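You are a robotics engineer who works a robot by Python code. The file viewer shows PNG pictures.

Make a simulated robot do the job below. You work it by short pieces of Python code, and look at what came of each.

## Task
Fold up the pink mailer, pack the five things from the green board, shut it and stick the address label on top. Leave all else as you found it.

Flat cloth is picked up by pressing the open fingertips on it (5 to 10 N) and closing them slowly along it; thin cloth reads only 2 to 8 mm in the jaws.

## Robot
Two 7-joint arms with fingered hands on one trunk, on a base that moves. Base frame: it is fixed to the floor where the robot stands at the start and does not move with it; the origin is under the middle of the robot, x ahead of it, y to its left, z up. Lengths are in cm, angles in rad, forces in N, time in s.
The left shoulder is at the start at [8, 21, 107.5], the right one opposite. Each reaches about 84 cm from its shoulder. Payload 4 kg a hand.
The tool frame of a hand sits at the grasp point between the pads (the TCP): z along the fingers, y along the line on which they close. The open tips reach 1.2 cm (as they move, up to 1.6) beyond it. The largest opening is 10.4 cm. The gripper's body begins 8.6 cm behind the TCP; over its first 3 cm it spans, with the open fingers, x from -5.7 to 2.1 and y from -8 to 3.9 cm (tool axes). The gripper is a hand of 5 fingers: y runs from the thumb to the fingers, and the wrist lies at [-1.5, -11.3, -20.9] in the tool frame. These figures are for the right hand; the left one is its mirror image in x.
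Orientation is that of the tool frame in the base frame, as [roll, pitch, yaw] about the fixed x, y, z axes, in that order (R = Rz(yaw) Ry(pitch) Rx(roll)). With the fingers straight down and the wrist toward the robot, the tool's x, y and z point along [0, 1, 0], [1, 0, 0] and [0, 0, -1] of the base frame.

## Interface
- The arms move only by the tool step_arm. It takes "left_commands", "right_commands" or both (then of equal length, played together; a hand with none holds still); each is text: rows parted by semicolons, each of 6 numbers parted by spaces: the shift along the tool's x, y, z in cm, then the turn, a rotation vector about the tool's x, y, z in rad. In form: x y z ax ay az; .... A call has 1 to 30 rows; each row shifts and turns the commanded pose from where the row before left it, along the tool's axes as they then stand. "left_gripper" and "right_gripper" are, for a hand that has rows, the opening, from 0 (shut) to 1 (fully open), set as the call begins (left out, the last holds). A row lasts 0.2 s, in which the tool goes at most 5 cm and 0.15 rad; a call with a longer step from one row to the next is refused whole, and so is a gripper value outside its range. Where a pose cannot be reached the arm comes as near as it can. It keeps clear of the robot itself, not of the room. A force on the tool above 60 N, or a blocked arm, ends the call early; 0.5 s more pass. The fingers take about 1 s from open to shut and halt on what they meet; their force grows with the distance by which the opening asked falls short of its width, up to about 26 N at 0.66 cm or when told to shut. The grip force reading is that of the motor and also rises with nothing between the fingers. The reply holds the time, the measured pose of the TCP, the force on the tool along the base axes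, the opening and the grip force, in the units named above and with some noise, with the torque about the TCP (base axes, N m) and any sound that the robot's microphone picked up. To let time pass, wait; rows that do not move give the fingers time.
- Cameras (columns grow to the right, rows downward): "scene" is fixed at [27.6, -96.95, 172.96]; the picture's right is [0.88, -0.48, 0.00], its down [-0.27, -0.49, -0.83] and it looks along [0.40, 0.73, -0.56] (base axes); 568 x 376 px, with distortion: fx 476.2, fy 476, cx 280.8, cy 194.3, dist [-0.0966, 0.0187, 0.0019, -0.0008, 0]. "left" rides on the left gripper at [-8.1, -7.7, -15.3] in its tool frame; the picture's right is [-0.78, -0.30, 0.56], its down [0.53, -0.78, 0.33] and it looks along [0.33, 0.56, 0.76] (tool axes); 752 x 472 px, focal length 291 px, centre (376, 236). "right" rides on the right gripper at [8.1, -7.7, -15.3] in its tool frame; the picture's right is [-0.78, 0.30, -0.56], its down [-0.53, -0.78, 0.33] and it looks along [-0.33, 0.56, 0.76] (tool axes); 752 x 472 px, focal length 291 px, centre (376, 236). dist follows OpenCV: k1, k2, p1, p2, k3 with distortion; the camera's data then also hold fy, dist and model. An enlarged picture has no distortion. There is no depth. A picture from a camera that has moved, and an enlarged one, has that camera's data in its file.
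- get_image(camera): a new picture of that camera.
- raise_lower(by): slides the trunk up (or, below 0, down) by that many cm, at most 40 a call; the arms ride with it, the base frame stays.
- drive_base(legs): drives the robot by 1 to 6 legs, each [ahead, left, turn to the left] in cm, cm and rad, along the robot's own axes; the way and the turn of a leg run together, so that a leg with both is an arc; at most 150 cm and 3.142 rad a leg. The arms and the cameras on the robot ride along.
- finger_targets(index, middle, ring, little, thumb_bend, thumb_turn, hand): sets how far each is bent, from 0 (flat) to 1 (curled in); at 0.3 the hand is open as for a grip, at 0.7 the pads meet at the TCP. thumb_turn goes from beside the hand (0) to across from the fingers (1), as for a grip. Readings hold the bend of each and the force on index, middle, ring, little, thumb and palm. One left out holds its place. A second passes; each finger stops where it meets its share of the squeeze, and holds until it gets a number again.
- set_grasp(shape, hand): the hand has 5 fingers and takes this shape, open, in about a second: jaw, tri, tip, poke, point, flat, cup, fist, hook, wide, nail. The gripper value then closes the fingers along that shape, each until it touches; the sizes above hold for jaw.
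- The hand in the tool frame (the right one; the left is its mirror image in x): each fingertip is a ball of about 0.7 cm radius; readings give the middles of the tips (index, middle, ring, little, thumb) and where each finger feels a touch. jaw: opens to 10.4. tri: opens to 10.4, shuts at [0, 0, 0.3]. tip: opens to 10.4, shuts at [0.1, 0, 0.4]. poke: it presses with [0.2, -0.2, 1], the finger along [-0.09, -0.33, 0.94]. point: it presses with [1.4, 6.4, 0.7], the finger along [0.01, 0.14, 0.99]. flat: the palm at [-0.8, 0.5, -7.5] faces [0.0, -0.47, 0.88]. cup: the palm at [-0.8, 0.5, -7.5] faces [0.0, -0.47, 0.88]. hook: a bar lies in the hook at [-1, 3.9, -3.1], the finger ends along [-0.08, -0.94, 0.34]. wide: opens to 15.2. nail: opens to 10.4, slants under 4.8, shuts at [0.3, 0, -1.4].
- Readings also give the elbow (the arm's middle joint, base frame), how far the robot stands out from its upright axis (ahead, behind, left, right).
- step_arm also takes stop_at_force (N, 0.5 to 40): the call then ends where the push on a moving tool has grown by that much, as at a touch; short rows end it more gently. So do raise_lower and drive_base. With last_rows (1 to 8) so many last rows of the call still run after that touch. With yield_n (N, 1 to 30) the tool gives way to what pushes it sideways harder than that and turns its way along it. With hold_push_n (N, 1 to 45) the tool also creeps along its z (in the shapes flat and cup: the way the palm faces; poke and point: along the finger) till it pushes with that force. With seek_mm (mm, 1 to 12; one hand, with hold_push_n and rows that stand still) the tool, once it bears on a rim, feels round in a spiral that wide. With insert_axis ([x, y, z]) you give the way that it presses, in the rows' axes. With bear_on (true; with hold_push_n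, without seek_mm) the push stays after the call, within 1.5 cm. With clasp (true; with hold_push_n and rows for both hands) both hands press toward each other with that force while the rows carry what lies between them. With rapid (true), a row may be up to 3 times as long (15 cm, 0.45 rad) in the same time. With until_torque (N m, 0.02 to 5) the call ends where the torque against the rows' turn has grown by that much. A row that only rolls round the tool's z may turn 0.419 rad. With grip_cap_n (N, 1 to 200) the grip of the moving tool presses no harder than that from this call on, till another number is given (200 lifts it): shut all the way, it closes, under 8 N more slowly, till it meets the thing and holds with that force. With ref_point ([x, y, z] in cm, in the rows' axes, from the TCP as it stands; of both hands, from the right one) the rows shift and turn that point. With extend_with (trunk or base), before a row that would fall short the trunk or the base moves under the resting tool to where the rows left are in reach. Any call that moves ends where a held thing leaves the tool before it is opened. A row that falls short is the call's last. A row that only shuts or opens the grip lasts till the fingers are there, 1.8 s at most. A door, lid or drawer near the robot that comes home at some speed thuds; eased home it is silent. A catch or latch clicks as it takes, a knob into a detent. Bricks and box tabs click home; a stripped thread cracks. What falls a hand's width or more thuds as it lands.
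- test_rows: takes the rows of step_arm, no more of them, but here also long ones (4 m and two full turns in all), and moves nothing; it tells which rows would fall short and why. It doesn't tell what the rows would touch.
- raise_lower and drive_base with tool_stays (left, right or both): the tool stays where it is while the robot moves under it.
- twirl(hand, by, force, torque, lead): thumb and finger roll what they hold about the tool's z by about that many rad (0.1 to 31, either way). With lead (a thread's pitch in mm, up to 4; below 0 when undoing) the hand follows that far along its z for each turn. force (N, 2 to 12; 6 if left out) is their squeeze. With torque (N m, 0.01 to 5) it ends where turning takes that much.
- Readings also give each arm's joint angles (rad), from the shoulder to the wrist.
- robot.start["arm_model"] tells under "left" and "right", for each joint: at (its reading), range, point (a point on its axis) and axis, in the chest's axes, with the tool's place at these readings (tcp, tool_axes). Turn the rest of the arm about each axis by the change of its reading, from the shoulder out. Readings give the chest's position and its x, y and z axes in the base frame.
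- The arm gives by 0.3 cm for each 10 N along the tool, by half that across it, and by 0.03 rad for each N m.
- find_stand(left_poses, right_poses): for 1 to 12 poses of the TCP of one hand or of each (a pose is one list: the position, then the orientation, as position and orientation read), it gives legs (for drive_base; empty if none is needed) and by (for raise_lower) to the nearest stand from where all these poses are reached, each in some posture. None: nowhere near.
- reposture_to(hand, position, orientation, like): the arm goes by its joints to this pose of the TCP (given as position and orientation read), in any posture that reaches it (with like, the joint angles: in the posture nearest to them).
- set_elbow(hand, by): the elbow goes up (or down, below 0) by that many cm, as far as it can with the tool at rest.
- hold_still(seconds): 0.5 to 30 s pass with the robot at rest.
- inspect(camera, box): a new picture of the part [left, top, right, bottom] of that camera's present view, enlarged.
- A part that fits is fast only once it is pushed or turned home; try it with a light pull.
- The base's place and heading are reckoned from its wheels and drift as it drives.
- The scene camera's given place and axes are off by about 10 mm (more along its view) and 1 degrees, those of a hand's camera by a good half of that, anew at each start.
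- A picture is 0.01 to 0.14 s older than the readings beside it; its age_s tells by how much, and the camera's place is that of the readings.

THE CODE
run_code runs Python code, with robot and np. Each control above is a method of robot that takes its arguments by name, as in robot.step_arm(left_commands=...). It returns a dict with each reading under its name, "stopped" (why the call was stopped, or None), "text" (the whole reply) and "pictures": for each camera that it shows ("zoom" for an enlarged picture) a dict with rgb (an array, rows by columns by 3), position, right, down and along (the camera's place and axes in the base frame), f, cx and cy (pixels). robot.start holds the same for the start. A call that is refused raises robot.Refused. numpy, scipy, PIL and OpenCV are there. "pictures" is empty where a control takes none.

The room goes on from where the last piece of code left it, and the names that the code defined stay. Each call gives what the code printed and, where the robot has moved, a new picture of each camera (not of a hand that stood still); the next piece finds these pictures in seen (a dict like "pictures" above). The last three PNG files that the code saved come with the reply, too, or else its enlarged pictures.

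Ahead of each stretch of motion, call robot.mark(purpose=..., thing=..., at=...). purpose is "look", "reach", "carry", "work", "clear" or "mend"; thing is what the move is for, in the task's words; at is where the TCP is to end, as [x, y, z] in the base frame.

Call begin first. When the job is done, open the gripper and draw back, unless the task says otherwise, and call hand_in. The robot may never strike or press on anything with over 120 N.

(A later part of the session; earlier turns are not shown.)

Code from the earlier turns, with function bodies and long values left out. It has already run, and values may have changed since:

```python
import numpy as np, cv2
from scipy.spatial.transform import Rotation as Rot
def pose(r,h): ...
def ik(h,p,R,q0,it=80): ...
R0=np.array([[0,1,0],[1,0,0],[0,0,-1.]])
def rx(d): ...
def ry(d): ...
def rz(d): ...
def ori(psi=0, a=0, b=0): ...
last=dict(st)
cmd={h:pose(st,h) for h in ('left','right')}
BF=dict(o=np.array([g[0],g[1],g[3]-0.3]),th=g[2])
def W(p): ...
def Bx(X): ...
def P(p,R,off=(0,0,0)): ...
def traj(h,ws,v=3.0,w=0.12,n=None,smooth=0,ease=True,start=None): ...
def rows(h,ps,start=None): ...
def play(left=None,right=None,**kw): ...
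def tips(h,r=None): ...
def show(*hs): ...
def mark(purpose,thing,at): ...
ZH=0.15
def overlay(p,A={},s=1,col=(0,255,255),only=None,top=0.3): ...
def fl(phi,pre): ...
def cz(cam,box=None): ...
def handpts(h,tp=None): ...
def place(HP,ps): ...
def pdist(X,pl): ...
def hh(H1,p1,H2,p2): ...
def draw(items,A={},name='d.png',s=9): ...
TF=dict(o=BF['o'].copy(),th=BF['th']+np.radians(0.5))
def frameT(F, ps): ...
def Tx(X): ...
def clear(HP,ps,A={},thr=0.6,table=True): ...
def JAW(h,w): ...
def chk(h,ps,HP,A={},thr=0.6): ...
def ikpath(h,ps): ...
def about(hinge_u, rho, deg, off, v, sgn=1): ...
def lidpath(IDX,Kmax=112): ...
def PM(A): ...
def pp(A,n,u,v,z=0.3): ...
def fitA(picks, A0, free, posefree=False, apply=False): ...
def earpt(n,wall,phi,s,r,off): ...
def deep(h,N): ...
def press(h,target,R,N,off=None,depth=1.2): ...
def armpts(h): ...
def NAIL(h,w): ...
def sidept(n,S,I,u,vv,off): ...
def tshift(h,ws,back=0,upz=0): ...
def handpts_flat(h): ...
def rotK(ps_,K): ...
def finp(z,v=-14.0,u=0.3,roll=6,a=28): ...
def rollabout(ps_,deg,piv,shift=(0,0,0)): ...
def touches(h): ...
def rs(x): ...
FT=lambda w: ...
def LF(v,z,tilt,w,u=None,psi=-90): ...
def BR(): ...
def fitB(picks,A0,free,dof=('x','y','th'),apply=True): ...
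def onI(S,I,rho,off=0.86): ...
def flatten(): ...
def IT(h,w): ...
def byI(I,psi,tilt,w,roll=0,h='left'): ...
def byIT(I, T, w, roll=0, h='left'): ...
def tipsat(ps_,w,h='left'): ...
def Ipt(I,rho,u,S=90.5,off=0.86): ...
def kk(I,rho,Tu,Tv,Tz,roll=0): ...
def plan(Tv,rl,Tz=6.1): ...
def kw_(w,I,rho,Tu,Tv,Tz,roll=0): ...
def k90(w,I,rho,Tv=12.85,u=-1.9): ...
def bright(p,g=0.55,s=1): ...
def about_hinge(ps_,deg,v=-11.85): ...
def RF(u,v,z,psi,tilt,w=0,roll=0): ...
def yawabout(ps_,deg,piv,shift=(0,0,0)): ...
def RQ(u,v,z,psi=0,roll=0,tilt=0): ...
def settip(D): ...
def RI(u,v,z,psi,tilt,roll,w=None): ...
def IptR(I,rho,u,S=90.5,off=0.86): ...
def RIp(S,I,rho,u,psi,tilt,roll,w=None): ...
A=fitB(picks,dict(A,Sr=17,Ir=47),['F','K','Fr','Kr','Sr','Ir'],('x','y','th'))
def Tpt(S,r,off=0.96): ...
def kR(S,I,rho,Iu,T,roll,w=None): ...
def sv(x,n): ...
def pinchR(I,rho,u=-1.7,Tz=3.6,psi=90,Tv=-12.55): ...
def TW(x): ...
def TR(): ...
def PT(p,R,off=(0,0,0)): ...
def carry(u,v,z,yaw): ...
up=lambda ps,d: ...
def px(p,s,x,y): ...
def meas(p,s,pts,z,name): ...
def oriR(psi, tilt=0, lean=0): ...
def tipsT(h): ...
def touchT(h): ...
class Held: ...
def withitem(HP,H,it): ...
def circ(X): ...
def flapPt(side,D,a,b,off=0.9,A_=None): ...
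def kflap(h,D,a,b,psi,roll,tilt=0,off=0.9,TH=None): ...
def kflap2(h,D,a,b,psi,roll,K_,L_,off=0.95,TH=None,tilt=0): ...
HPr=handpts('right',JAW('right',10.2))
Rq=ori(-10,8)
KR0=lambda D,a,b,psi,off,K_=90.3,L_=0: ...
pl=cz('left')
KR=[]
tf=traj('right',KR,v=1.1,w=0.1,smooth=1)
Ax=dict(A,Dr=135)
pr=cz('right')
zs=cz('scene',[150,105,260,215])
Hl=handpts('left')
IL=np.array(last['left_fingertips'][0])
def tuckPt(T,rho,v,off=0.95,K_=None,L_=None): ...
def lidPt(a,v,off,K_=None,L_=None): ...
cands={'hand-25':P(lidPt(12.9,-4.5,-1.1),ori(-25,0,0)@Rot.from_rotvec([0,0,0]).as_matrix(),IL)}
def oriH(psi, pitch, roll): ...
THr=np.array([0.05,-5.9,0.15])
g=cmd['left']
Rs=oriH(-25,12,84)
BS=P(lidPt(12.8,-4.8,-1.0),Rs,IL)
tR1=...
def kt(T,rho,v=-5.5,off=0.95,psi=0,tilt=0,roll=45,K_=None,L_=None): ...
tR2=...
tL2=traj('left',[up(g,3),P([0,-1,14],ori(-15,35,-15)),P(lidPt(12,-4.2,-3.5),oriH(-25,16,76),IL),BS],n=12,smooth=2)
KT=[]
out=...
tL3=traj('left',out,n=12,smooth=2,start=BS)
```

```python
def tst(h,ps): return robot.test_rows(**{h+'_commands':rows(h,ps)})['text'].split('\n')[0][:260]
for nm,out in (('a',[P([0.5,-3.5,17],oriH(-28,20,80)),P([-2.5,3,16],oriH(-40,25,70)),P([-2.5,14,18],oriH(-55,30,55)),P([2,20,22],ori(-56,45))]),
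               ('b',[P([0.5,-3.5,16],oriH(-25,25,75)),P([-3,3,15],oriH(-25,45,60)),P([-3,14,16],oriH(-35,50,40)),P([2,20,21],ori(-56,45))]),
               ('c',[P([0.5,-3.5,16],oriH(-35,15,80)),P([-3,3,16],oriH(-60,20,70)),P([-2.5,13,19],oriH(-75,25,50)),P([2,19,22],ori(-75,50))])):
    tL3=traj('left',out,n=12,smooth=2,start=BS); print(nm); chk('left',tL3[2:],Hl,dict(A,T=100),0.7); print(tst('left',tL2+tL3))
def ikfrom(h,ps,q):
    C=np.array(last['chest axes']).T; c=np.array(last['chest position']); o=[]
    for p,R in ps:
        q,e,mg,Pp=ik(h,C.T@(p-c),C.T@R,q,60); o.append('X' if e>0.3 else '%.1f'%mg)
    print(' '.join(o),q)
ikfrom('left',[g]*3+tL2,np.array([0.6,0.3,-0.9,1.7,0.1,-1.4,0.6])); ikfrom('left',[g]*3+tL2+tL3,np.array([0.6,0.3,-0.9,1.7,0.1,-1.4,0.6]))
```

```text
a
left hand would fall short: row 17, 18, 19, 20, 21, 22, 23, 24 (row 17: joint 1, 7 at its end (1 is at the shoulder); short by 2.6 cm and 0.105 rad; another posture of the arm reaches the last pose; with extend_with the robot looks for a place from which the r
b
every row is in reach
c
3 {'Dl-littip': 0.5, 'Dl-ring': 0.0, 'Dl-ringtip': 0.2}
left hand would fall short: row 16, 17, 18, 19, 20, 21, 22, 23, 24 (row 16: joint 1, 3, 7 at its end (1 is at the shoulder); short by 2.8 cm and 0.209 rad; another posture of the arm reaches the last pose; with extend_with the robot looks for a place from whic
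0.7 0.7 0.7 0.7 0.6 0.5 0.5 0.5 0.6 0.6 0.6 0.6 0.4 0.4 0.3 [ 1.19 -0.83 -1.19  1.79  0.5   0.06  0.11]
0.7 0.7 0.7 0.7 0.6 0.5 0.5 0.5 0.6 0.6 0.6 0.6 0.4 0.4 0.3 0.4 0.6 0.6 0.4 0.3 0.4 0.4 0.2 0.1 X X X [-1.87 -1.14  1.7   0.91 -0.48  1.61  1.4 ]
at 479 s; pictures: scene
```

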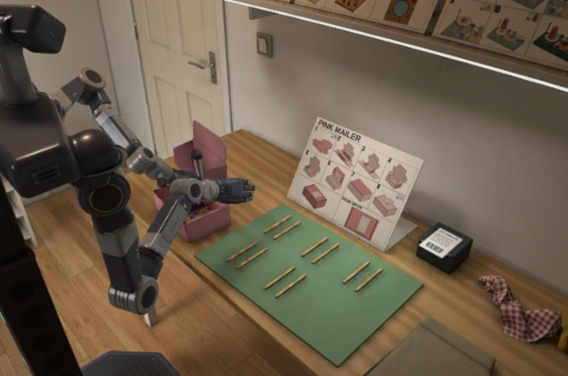

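```python
mark('clear','right dust flap of the mailer',tR1[-1][0])
r=play(right=tR1)
if not r['stopped']:
    mark('reach','tuck flap of the mailer',tR2[-1][0])
    tL2=traj('left',[up(g,3),P([0,-1,14],ori(-15,35,-15)),P(lidPt(12,-4.2,-3.7),oriH(-25,16,76),IL),P(lidPt(12.9,-4.8,-1.7),Rs,IL)],n=14,smooth=2)
    tR2=traj('right',[P([10,-15.5,24],ori(0,0,48),THr),kt(0,6.0,-10,3.0,0,-3),kt(0,6.0,-5.5,2.1,0,-4)],n=14,smooth=2)
    r=play(left=tL2,right=tR2)
show()
pl=cz('left'); sv(overlay(pl,A,1.3),'b'); pr=cz('right'); sv(overlay(pr,A,1.3),'c'); zs=cz('scene',[150,95,260,215]); sv(overlay(zs,A,1.7),'a')
```

```text
right joints allow a turn about the tool's z of: [2.443, -3.316]
Traceback (most recent call last):
  File "code224", line 7, in <module>
    r=play(left=tL2,right=tR2)
  File "code14", line 53, in play
    r=robot.step_arm(**{h+'_commands':rows(h,p[i:i+ch]) for h,p in ps.items()},**kw); upd(r)
Refused: row 3 steps farther than a row can; nothing moved
at 482 s; pictures: scene, right
```

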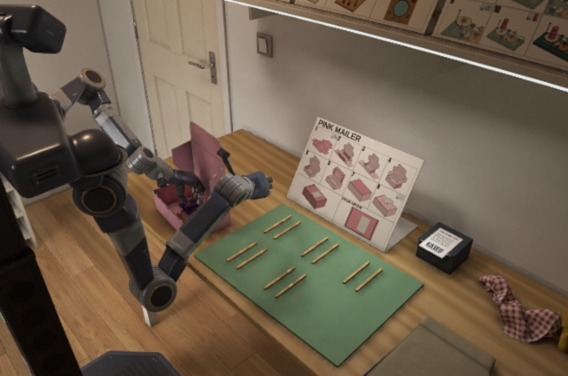

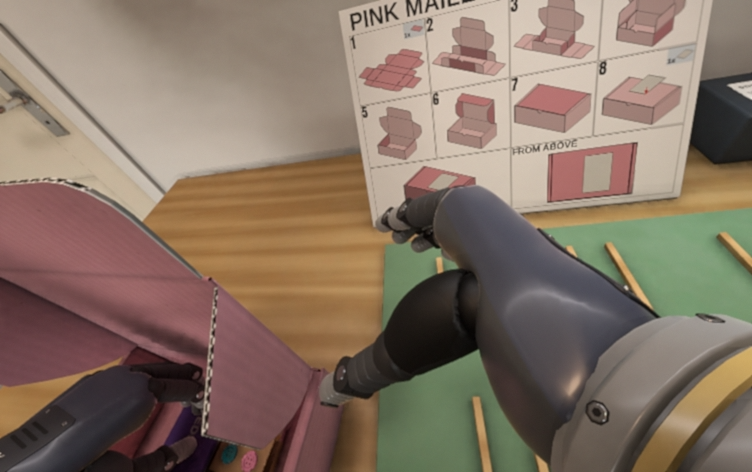

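```python
pr=cz('right'); zs=cz('scene',[150,95,260,215]); sv(overlay(pr,A,1.5),'c'); sv(overlay(zs,A,1.7),'a'); show()
```

```text
left tcp [1.41 1.62 4.74] err [ 0.05 -0.06 -0.02] 0.002 F [-0.77  1.1  16.6 ] w 1.78 ff [0.1, 0.0, 0.1, 0.0, 17.7, 0.0] 
   idx [2.88 0.73 4.56] mid [3.14 2.42 4.51] th [-0.14  1.91  4.23] q [ 0.59  1.48 -2.31  1.83  0.17 -0.8   1.84]
right tcp [  9.98 -17.93  17.95] err [ 0.16 -0.04 -0.31] 0.005 F [ 0.16 -0.32  0.5 ] w 10.44 ff [0.0, 0.1, 0.0, 0.1, 0.0, 0.0] 
   idx [ 15.69 -17.97  18.49] mid [ 15.76 -19.14  17.04] th [  4.16 -17.04  17.64] q [ 0.53  0.26 -0.49  1.83  0.64 -1.12  0.56]
at 482 s; pictures: c.png, a.png
```

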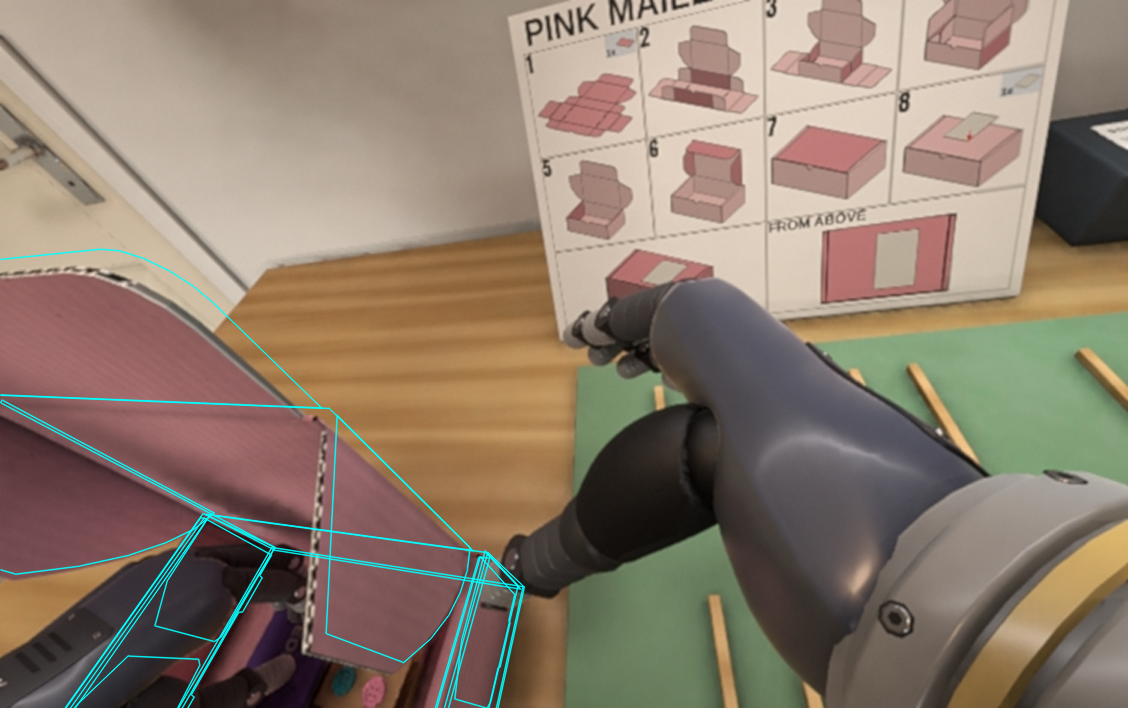

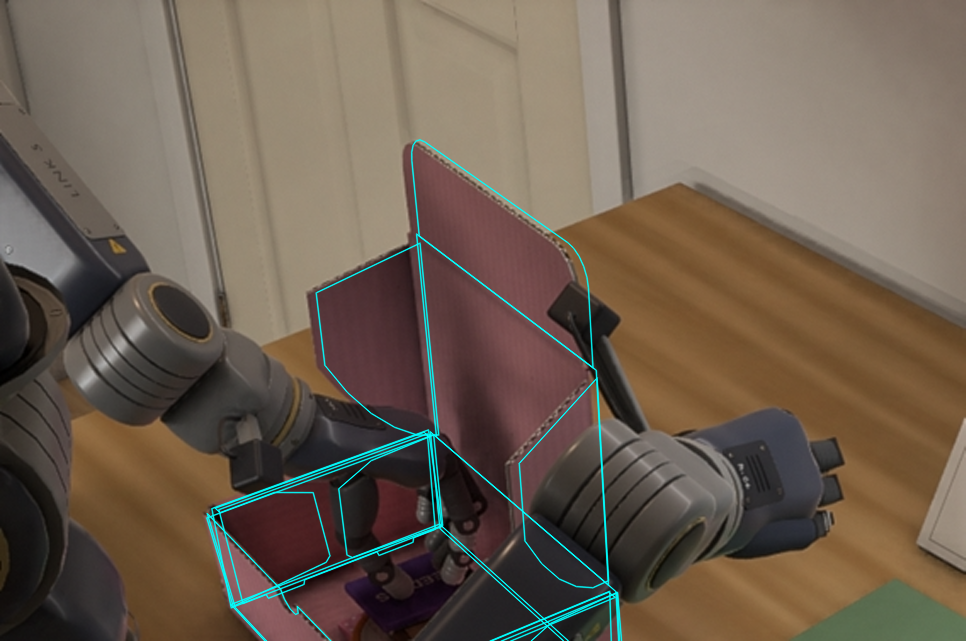

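```python
A.update(K=89.5,L=0.5,Dr=75,Dl=72)
cmd['left']=pose(last,'left'); g=cmd['left']
tL2=traj('left',[up(g,3),P([0,-1,14],ori(-15,35,-15)),P(lidPt(12,-4.2,-3.7),oriH(-25,16,76),IL),P(lidPt(12.9,-4.8,-1.6),Rs,IL)],v=3,w=0.13,smooth=2); n_=len(tL2)
tR2=traj('right',[P([10,-15.5,24],ori(0,0,48),THr),kt(0,6.0,-10,3.0,0,-3),kt(0,6.0,-5.5,2.1,0,-4)],n=n_,smooth=2)
print(n_); chk('left',tL2,Hl,A,0.6); chk('right',tR2,HPr,A,0.6); print(robot.test_rows(left_commands=rows('left',tL2),right_commands=rows('right',tR2))['text'].split('\n')[0][:300])
r=play(left=tL2,right=tR2); show()
pl=cz('left'); sv(overlay(pl,A,1.3),'b'); pr=cz('right'); sv(overlay(pr,A,1.3),'c'); zs=cz('scene',[150,95,260,215]); sv(overlay(zs,A,1.7),'a')
```

```text
17
every row is in reach
left joints allow a turn about the tool's z of: [6.283, -2.094]|right joints allow a turn about the tool's z of: [2.094, -2.094]
left tcp [ 4.99 -6.07 19.15] err [-0.   -0.14 -0.87] 0.007 F [-0.21 -0.07  0.  ] w 1.75 ff [0.0, 0.0, 0.1, 0.0, 0.0, 0.0] 
   idx [ 6.11 -4.95 19.84] mid [ 5.89 -4.69 18.17] th [ 4.49 -7.69 18.91] q [ 1.09  0.17 -2.    1.8  -1.21 -1.06  2.69]
right tcp [15.79 -5.61 28.2 ] err [ 0.08 -0.26 -0.24] 0.005 F [-1.12  0.74 -0.2 ] w 10.44 ff [0.0, 0.0, 0.1, 0.0, 0.1, 0.0] 
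   idx [21.44 -4.61 28.19] mid [21.6  -5.88 26.83] th [ 9.9  -5.77 28.39] q [ 0.19  0.88 -0.55  1.48  0.7  -1.28  0.9 ]
at 486 s; pictures: scene, right, left, b.png, c.png, a.png
```

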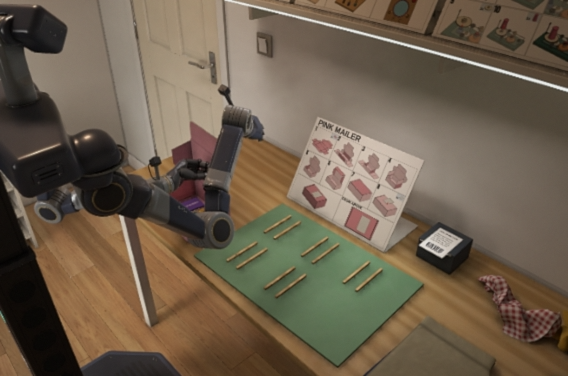

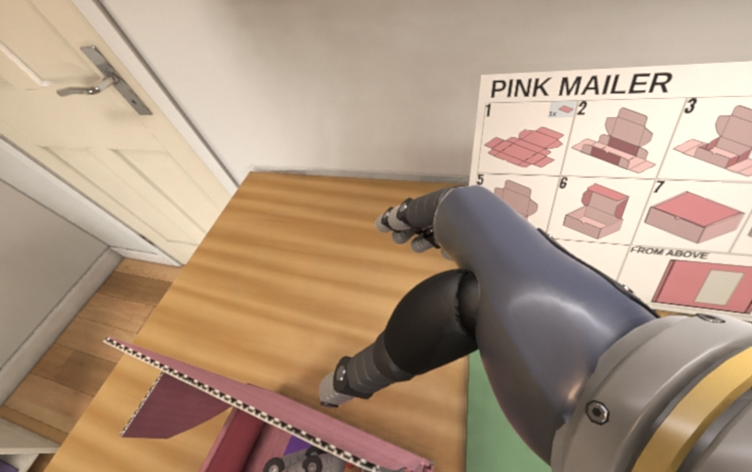

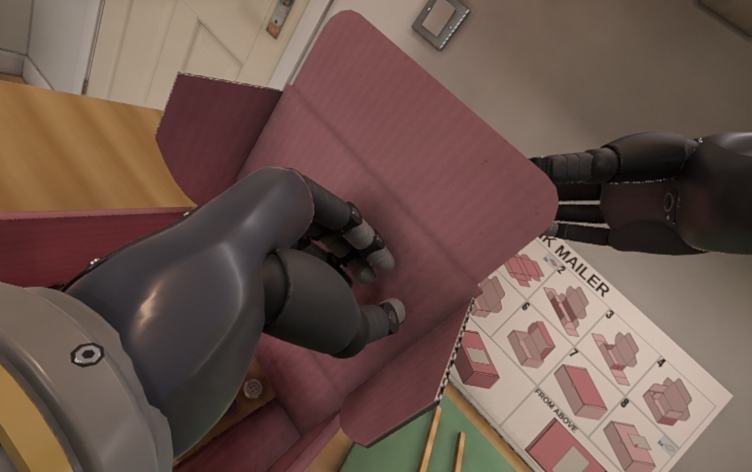

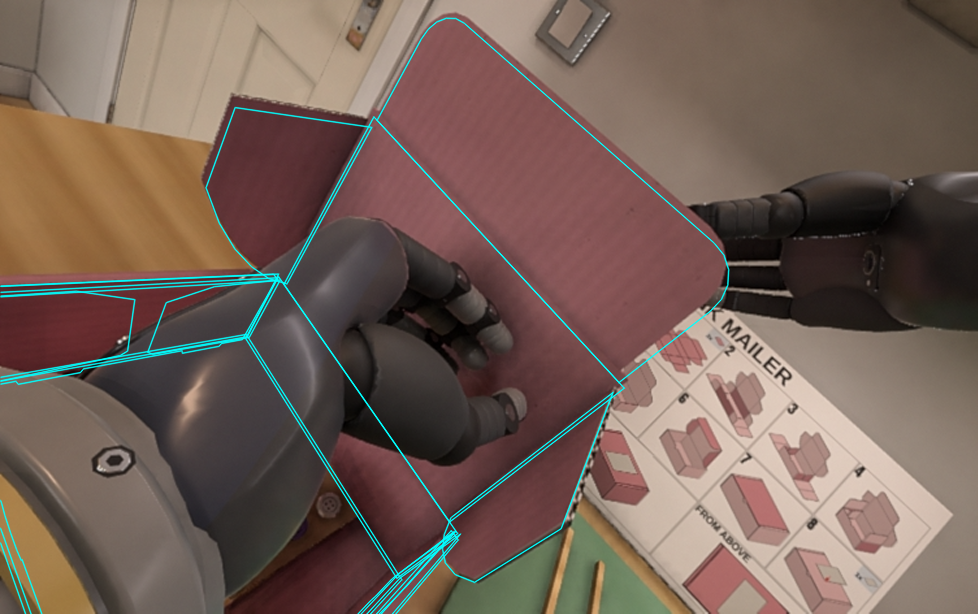

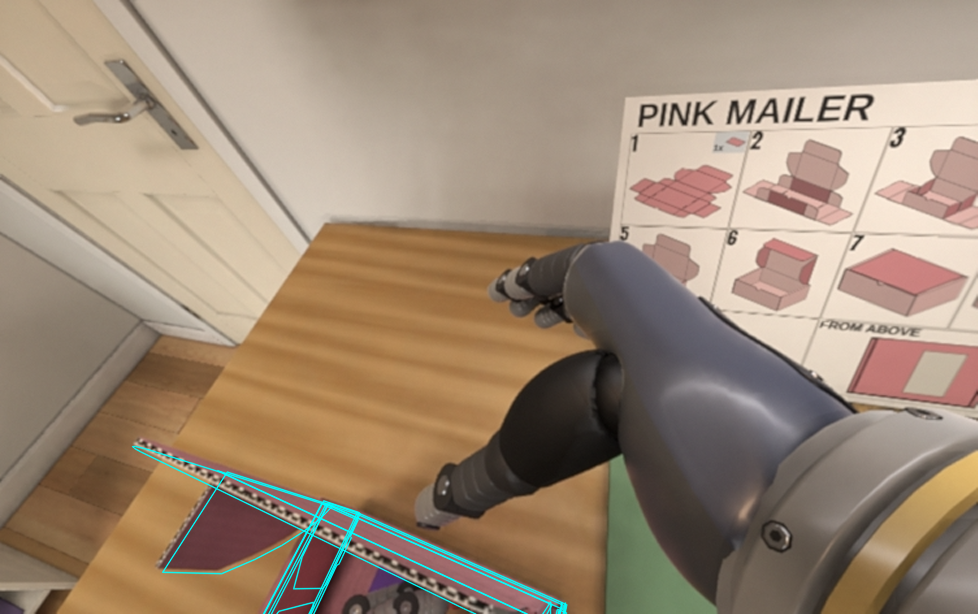

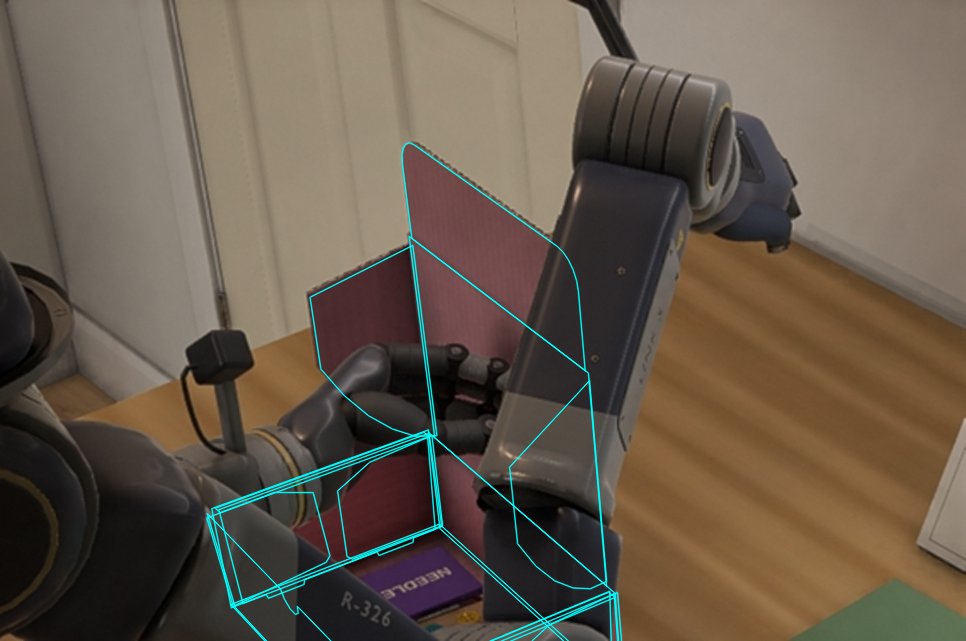

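```python
cmd['left']=pose(last,'left')
B1=P(lidPt(13.2,-5.2,-0.95),Rs,IL); B2=P(lidPt(12.5,-5.2,-0.8),Rs,IL)
KT=[kt(T_,rho,v=-5.2,tilt=tl_,roll=ro) for T_,rho,tl_,ro in ((0,5.9,-4,45),(12,5.6,-2,45),(30,5.3,0,45),(52,5.2,3,44))]
tR=traj('right',KT,n=9,smooth=1,ease=False)
tL=traj('left',[B1],n=2,ease=False)+traj('left',[B2],n=4,ease=False,start=B1)
mark('work','tuck flap of the mailer',tR[-1][0])
r=play(left=tL,right=tR,stop_at_force=12); show(); print(touches('left'),touches('right'))
Ax=dict(A,T=52)
pl=cz('left'); sv(overlay(pl,Ax,1.3),'b'); pr=cz('right'); sv(overlay(pr,Ax,1.3),'c'); zs=cz('scene',[145,110,265,250]); sv(overlay(zs,Ax,1.9),'a')
```

```text
left joints allow a turn about the tool's z of: [4.363, -1.92]|right joints allow a turn about the tool's z of: [2.094, -3.491]
left tcp [ 5.37 -6.26 19.61] err [-0.43  0.06 -0.01] 0.005 F [-7.01 -0.44 -1.3 ] w 1.75 ff [6.9, 0.1, 0.1, 0.1, 0.0, 0.0] 
   idx [ 6.5  -5.18 20.25] mid [ 6.26 -4.89 18.61] th [ 4.86 -7.89 19.39] q [ 1.08  0.12 -1.93  1.8  -1.21 -1.    2.64]
right tcp [10.27 -5.79 27.05] err [ 0.18 -0.24  0.15] 0.009 F [5.49 1.23 3.1 ] w 10.03 ff [0.0, 0.1, 0.1, 0.0, 6.2, 0.0] 
   idx [15.96 -5.31 27.52] mid [16.12 -6.63 26.2 ] th [ 4.62 -5.41 26.73] q [ 0.23  0.69 -0.64  1.79  0.45 -1.31  1.05]
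[array([ 7.23, -5.61, 20.51]), None, None, None, None] [None, None, None, None, array([ 3.76, -5.41, 25.92])]
at 489 s; pictures: scene, right, left, b.png, c.png, a.png
```

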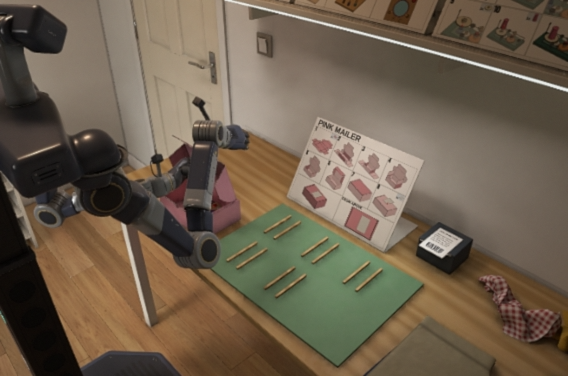

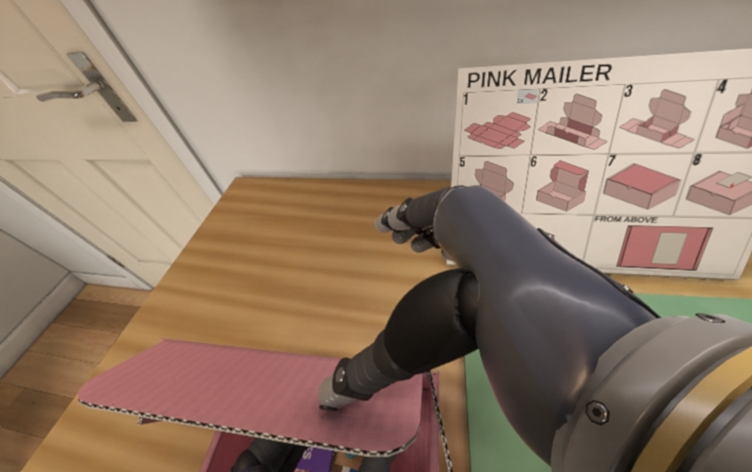

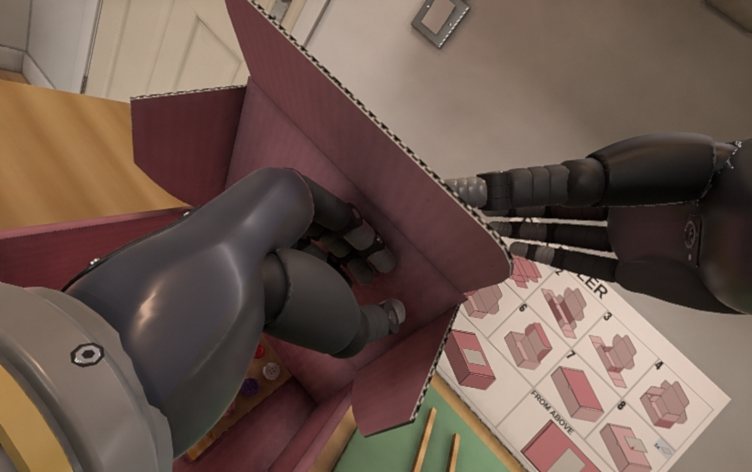

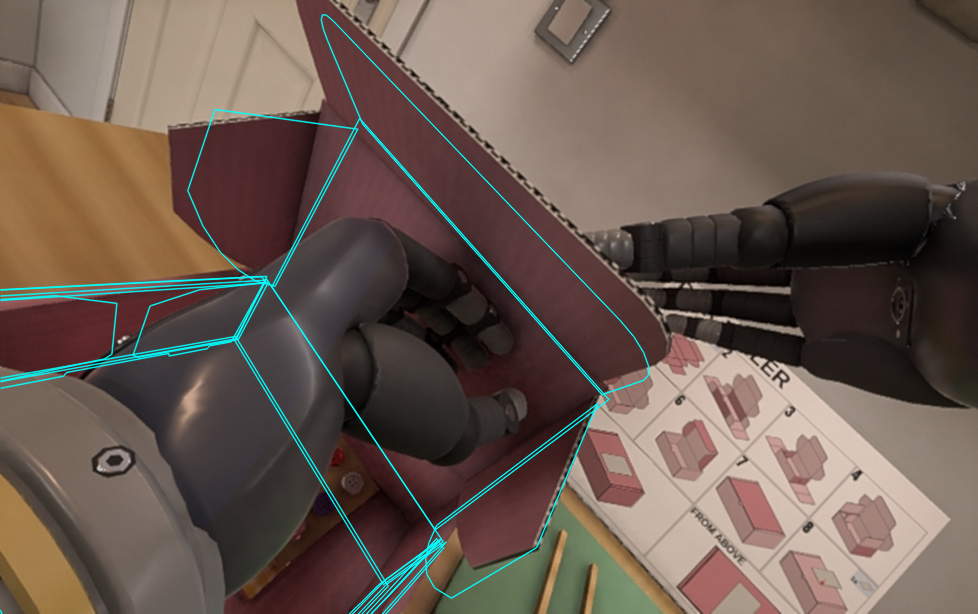

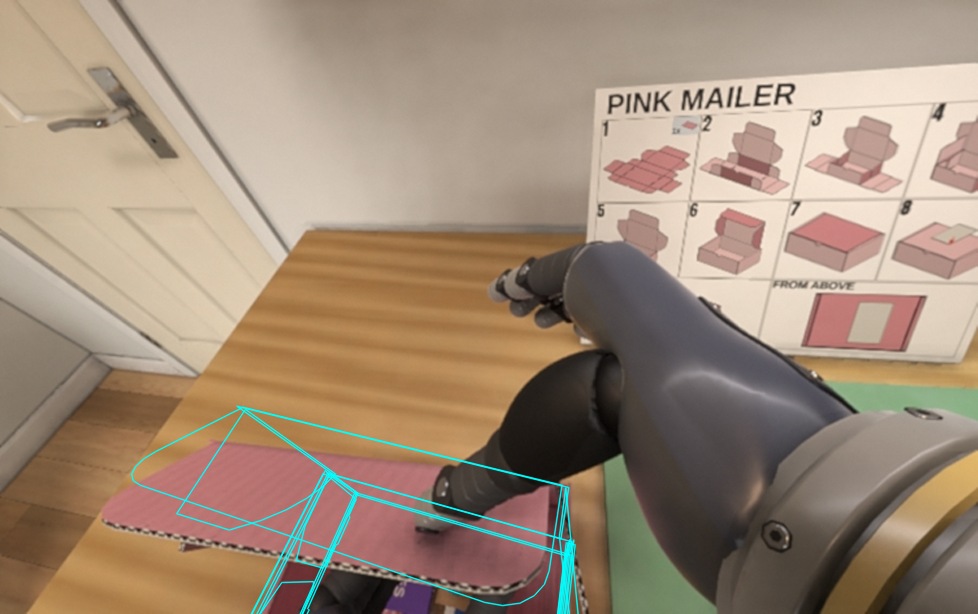

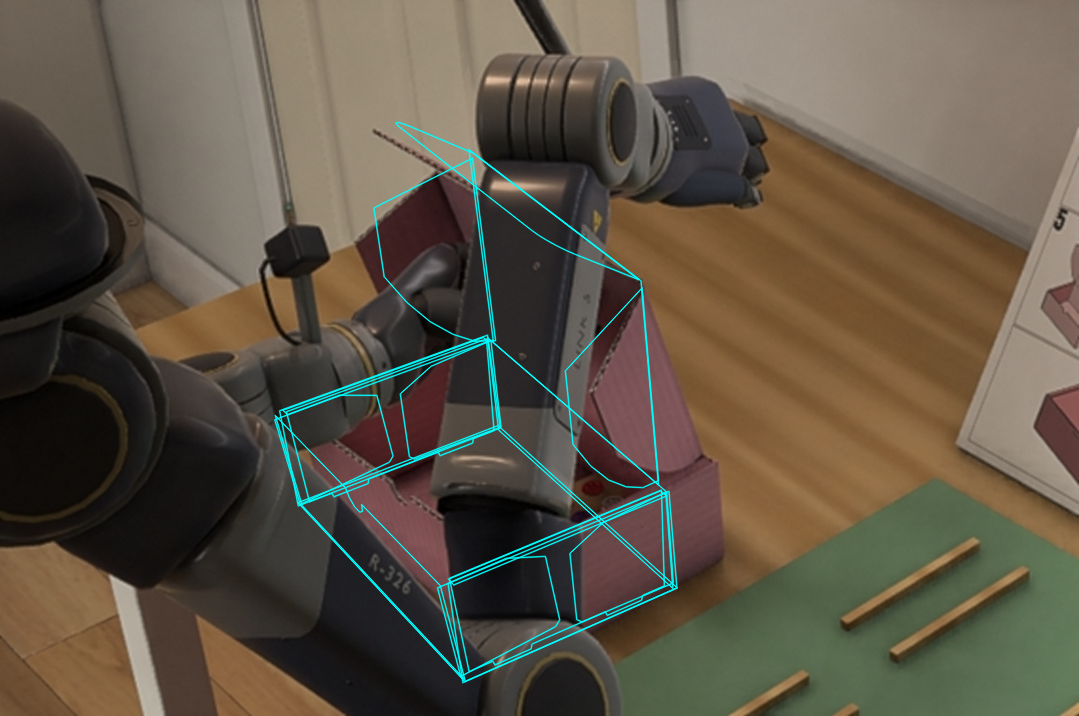

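```python
picks=[(zs,1.9,'B',7.72,-11.9,723,559),(zs,1.9,'K',15.3,-11.55,717,461),(zs,1.9,'Dr',27.11,-17.44,592,394),(zs,1.9,'Dl',27.11,17.44,355,241),(zs,1.9,'Dl',29.55,10.7,437,176),(zs,1.9,'T',37.1,9.2,374,130),
(pl,1.3,'Dl',27.11,17.44,168,127),(pl,1.3,'Dl',21.92,17.46,175,212),(pl,1.3,'Dl',29.55,10.7,321,110),(pl,1.3,'Dr',27.11,-17.44,537,545),(pl,1.3,'Dr',21.92,-17.46,473,567),(pl,1.3,'Dr',29.55,-10.7,598,399),
(pr,1.3,'L',30.16,10.35,212,441),(pr,1.3,'L',30.16,-10.35,549,486),(pr,1.3,'T',36.7,9.8,104,518),(pr,1.3,'Dl',27.11,17.44,181,549)]
Bsave={k:(v.copy() if hasattr(v,'copy') else v) for k,v in BF.items()}
A2=fitB(picks,dict(A,K=92.5,L=8,T=35),['L','T','Dl','Dr'],dof=('x','y','th','pitch'),apply=False)
A2=fitB(picks,dict(A,K=92.5,L=8,T=35),['L','T','Dl','Dr'],dof=('x','y','th'),apply=True)
print(Tx(BF['o']),np.degrees(BF['th']-TF['th'])); show(); print(touches('left'),touches('right'))
sv(overlay(pl,A2,1.3),'b'); sv(overlay(zs,A2,1.9),'a')
```

```text
{'L': 14.3, 'T': 33.8, 'Dl': 69.9, 'Dr': 73.5} {'x': 2.6, 'y': -0.15, 'th': 7.44, 'pitch': 2.74} res [0.02 0.28 0.28 0.03 0.35 0.2  0.29 0.27 0.53 0.4  0.26 0.47 0.37 0.52 0.22 0.12]
{'L': 11.2, 'T': 34.5, 'Dl': 70.6, 'Dr': 73.3} {'x': 2.87, 'y': -0.09, 'th': 7.31} res [0.23 0.37 0.25 0.04 0.37 0.2  0.27 0.29 0.51 0.4  0.3  0.47 0.36 0.5  0.23 0.11]
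[ -3.63 -14.08   0.  ] 1.8097218139760072
left tcp [ 1.69 -6.44 19.61] err [-0.41  0.12 -0.01] 0.005 F [-7.01  0.46 -1.3 ] w 1.75 ff [6.9, 0.1, 0.1, 0.1, 0.0, 0.0] 
   idx [ 2.95 -5.51 20.25] mid [ 2.75 -5.19 18.61] th [ 0.98 -7.98 19.39] q [ 1.08  0.12 -1.93  1.8  -1.21 -1.    2.64]
right tcp [ 6.61 -6.6  27.05] err [ 0.15 -0.26  0.15] 0.009 F [5.61 0.52 3.1 ] w 10.03 ff [0.0, 0.1, 0.1, 0.0, 6.2, 0.0] 
   idx [12.32 -6.84 27.52] mid [12.31 -8.17 26.2 ] th [ 1.06 -5.5  26.73] q [ 0.23  0.69 -0.64  1.79  0.45 -1.31  1.05]
[array([ 3.62, -6.02, 20.51]), None, None, None, None] [None, None, None, None, array([ 0.2 , -5.39, 25.92])]
at 489 s; pictures: b.png, a.png
```

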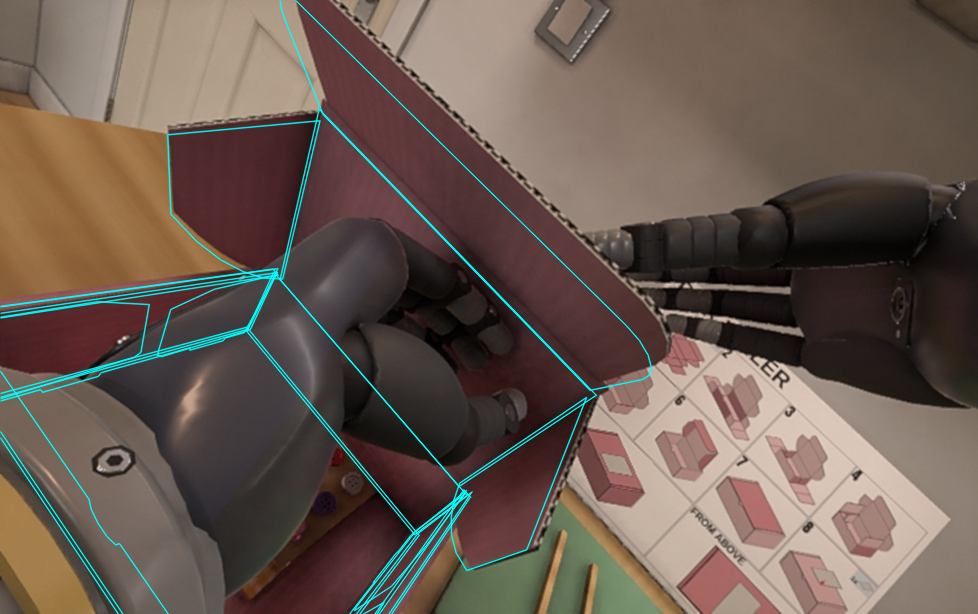

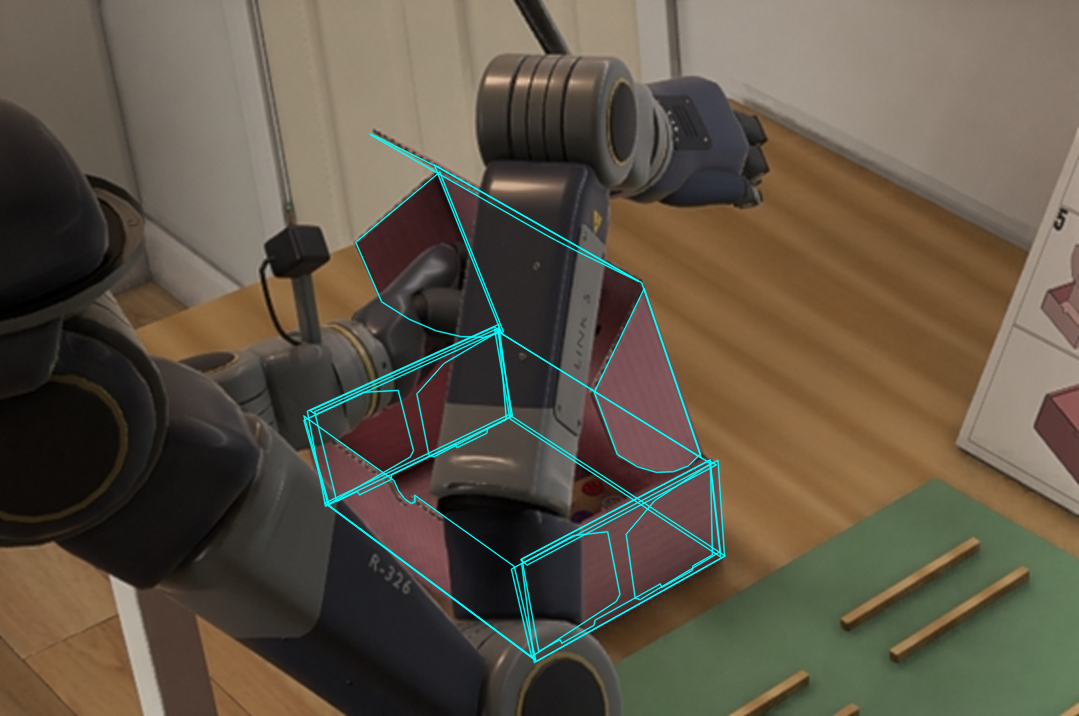

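```python
A.update(A2)
def toT(X,Aa=None):
    M=PM(Aa or A)['T']; q=np.linalg.inv(M)@np.r_[X,1]; return np.round([q[0]-30.16,q[1],ZH-q[2]],2)
print(toT(tips('right')[4]))
def kt(T,rho,v=-5.5,off=1.15,psi=-7,tilt=0,roll=45,K_=None,L_=None): return P(tuckPt(T,rho,v,off,K_,L_),ori(psi,tilt,roll),THr)
KT=[kt(48,5.2,tilt=5,roll=43,psi=-6),kt(62,5.2,tilt=7,roll=42,psi=-5)]
print([np.round(Bx(k[0]+k[1]@THr),1) for k in KT],clear(Hl,pose(last,'left'),dict(A,T=62),0.6))
r=play(right=traj('right',KT,n=4,ease=False),stop_at_force=8); show(); print(touches('left'),touches('right'))
Ax=dict(A,T=62)
pl=cz('left'); sv(overlay(pl,Ax,1.3),'b'); zs=cz('scene',[145,110,265,250]); sv(overlay(zs,Ax,1.9),'a')
```

```text
[ 5.05 -5.5   1.52]
[array([-0.2, -5.5, 25.7]), array([-0.9, -5.5, 24.6])] {'L-idxtip': 0.4, 'T-palm': 0.6, 'T-idx': 0.2}
right joints allow a turn about the tool's z of: [2.094, -3.665]
left tcp [ 1.86 -6.34 19.72] err [-0.24  0.22  0.1 ] 0.007 F [-3.13 -0.95 -1.4 ] w 1.84 ff [3.6, 0.0, 0.0, 0.1, 0.0, 0.1] 
   idx [ 3.3  -5.18 20.38] mid [ 2.92 -5.09 18.72] th [ 1.15 -7.88 19.49] q [ 1.08  0.11 -1.92  1.8  -1.21 -1.    2.63]
right tcp [ 4.83 -6.78 25.21] err [ 0.02 -0.15 -0.04] 0.011 F [ 2.57 -0.04  4.2 ] w 10.23 ff [0.0, 0.0, 0.0, 0.0, 4.2, 0.0] 
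   idx [10.51 -7.04 25.93] mid [10.56 -8.4  24.65] th [-1.2  -5.68 24.68] q [ 0.25  0.58 -0.68  1.87  0.35 -1.28  1.03]
[array([ 4.07, -5.55, 20.6 ]), None, None, None, None] [None, None, None, None, array([-1.89, -5.7 , 23.84])]
at 491 s; pictures: scene, right, b.png, a.png
```

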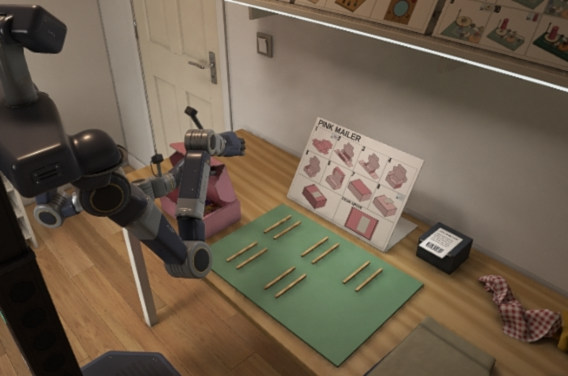

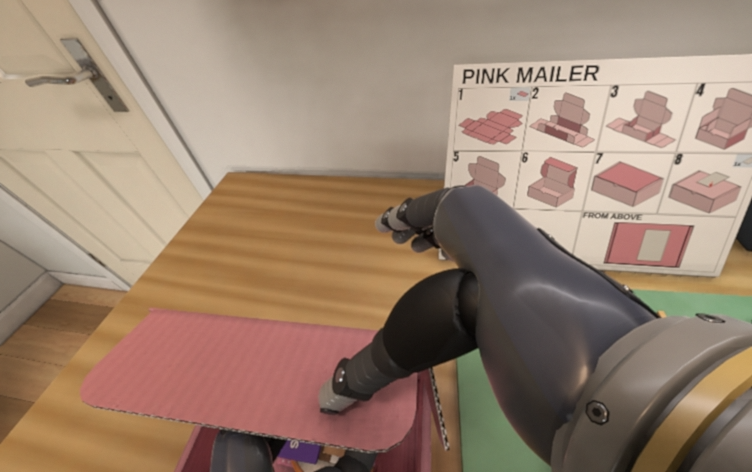

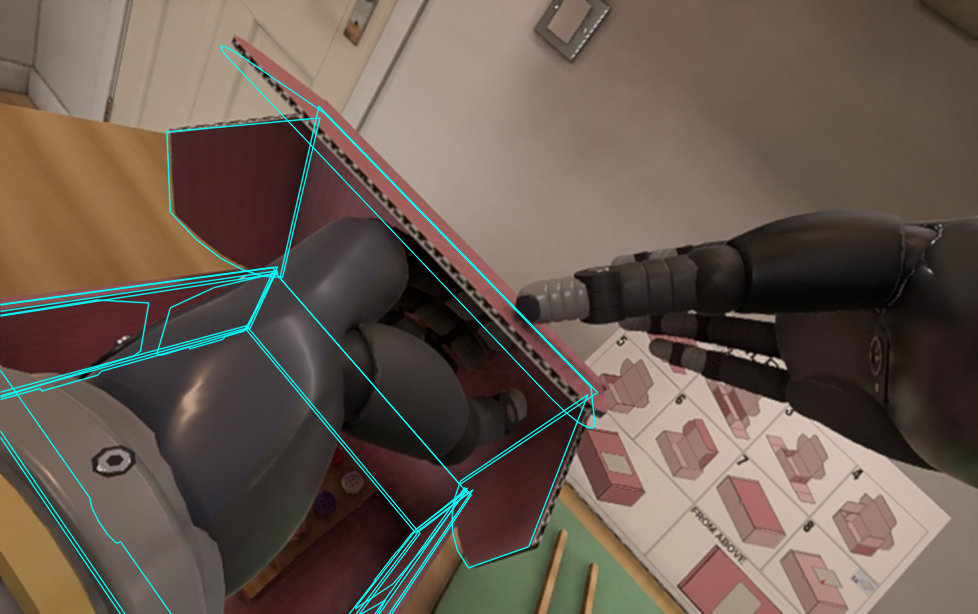

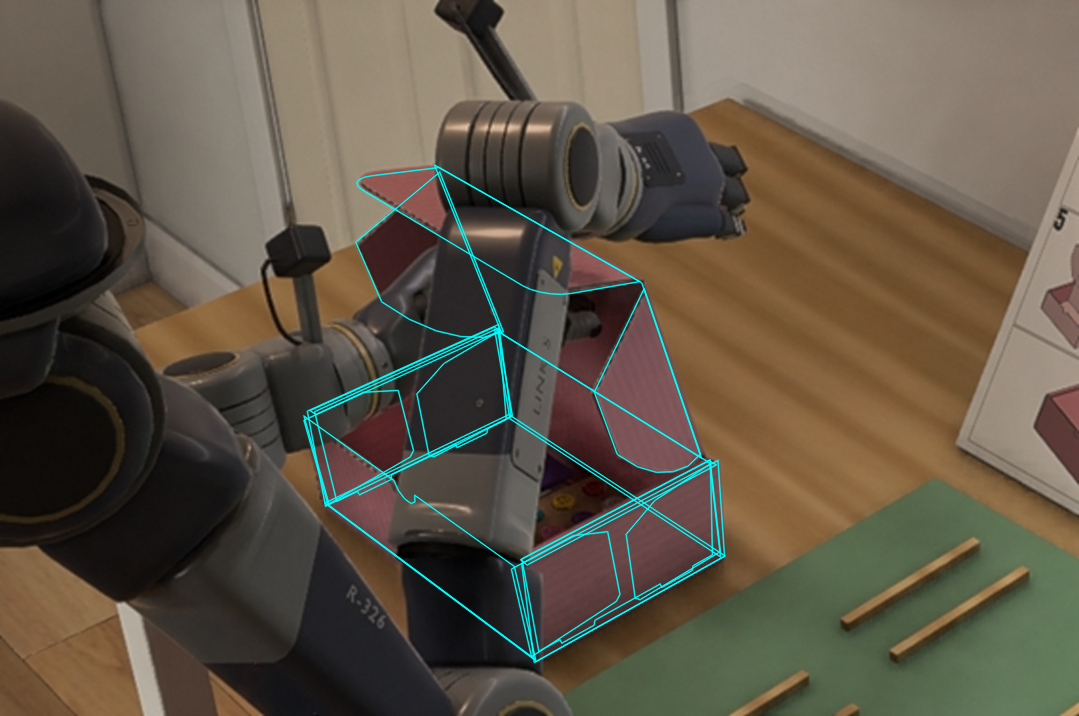

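```python
gl_=cmd['left']; dl=BR()@(lidPt(8.6,0,0)-lidPt(12.5,0,0))
Ld=(gl_[0]+dl,gl_[1])
KT=[kt(76,5.2,tilt=8,roll=40,psi=-4),kt(90,5.2,tilt=9,roll=38,psi=-3)]
tL=traj('left',[Ld],n=4,ease=False); tR=traj('right',KT,n=5,ease=False)
print(clear(Hl,Ld,dict(A,T=90),0.6))
r=play(left=tL,right=tR,stop_at_force=8); show(); print(touches('left'),touches('right'))
out=[P([-2.5,-3.5,14],oriH(-30,22,75)),P([-6.5,3,14],oriH(-30,45,60)),P([-6.5,14,16],oriH(-38,50,40)),P([-1,21,21],ori(-60,45))]
cmd['left']=pose(last,'left')
tL3=traj('left',out,v=3,w=0.12,smooth=2); print(len(tL3)); chk('left',tL3,Hl,dict(A,T=100),0.7); print(tst('left',tL3))
for i,p_ in enumerate(tL3[:8]): print(i,clear(Hl,p_,dict(A,T=137),0.7),hh(Hl,p_,HPr,kt(137,5.2,tilt=12,roll=30,psi=0)))
Ax=dict(A,T=90)
pl=cz('left'); sv(overlay(pl,Ax,1.3),'b'); zs=cz('scene',[145,110,265,250]); sv(overlay(zs,Ax,1.9),'a')
```

```text
{'L-idx': 0.3, 'L-idxtip': 0.0, 'T-palm': 0.1}
left joints allow a turn about the tool's z of: [6.109, -1.92]|right joints allow a turn about the tool's z of: [2.094, -3.665]
left tcp [ 2.96 -6.33 15.8 ] err [-0.07  0.23 -0.03] 0.005 F [-2.23 -0.25  0.4 ] w 1.78 ff [2.6, 0.0, 0.0, 0.1, 0.0, 0.0] 
   idx [ 4.25 -5.25 16.42] mid [ 4.02 -5.08 14.8 ] th [ 2.25 -7.87 15.57] q [ 1.06  0.11 -1.89  1.67 -1.29 -0.95  2.78]
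right tcp [ 4.08 -6.8  23.13] err [-0.16 -0.3   0.2 ] 0.007 F [ 1.64 -0.83  3.6 ] w 10.02 ff [0.1, 0.1, 0.0, 0.0, 3.8, 0.0] 
   idx [ 9.75 -6.91 23.99] mid [ 9.84 -8.36 22.82] th [-1.65 -5.72 22.31] q [ 0.25  0.53 -0.72  1.88  0.28 -1.26  0.98]
[array([ 4.98, -5.84, 16.66]), None, None, None, None] [None, None, None, None, array([-1.71, -5.88, 21.75])]
20
0 {'T-palm': 0.5, 'T-idx': -0.5}
1 {'T-idx': 0.5}
left hand would fall short: row 13, 14, 15, 16, 17, 18, 19, 20 (row 13: joint 7 at its end (1 is at the shoulder); short by 0.5 cm and 0.052 rad; another posture of the arm reaches the last pose; with extend_with the robot looks for a place from which the rows
0 {'T-thtip': -0.2, 'T-idx': -0.9, 'T-idxtip': 0.7, 'T-th': 0.5, 'T-mid': -1.0} (1.3, np.str_('th'), np.str_('thtip'))
1 {'T-idx': -0.6, 'T-idxtip': -0.6, 'T-mid': 0.6} (1.9, np.str_('idxtip'), np.str_('thtip'))
2 {} (3.5, np.str_('idxtip'), np.str_('thtip'))
3 {} (5.0, np.str_('idxtip'), np.str_('thtip'))
4 {} (6.5, np.str_('idxtip'), np.str_('thtip'))
5 {} (8.1, np.str_('idxtip'), np.str_('thtip'))
6 {} (9.9, np.str_('idxtip'), np.str_('thtip'))
7 {} (12.0, np.str_('idxtip'), np.str_('thtip'))
at 493 s; pictures: scene, right, left, b.png, a.png
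```

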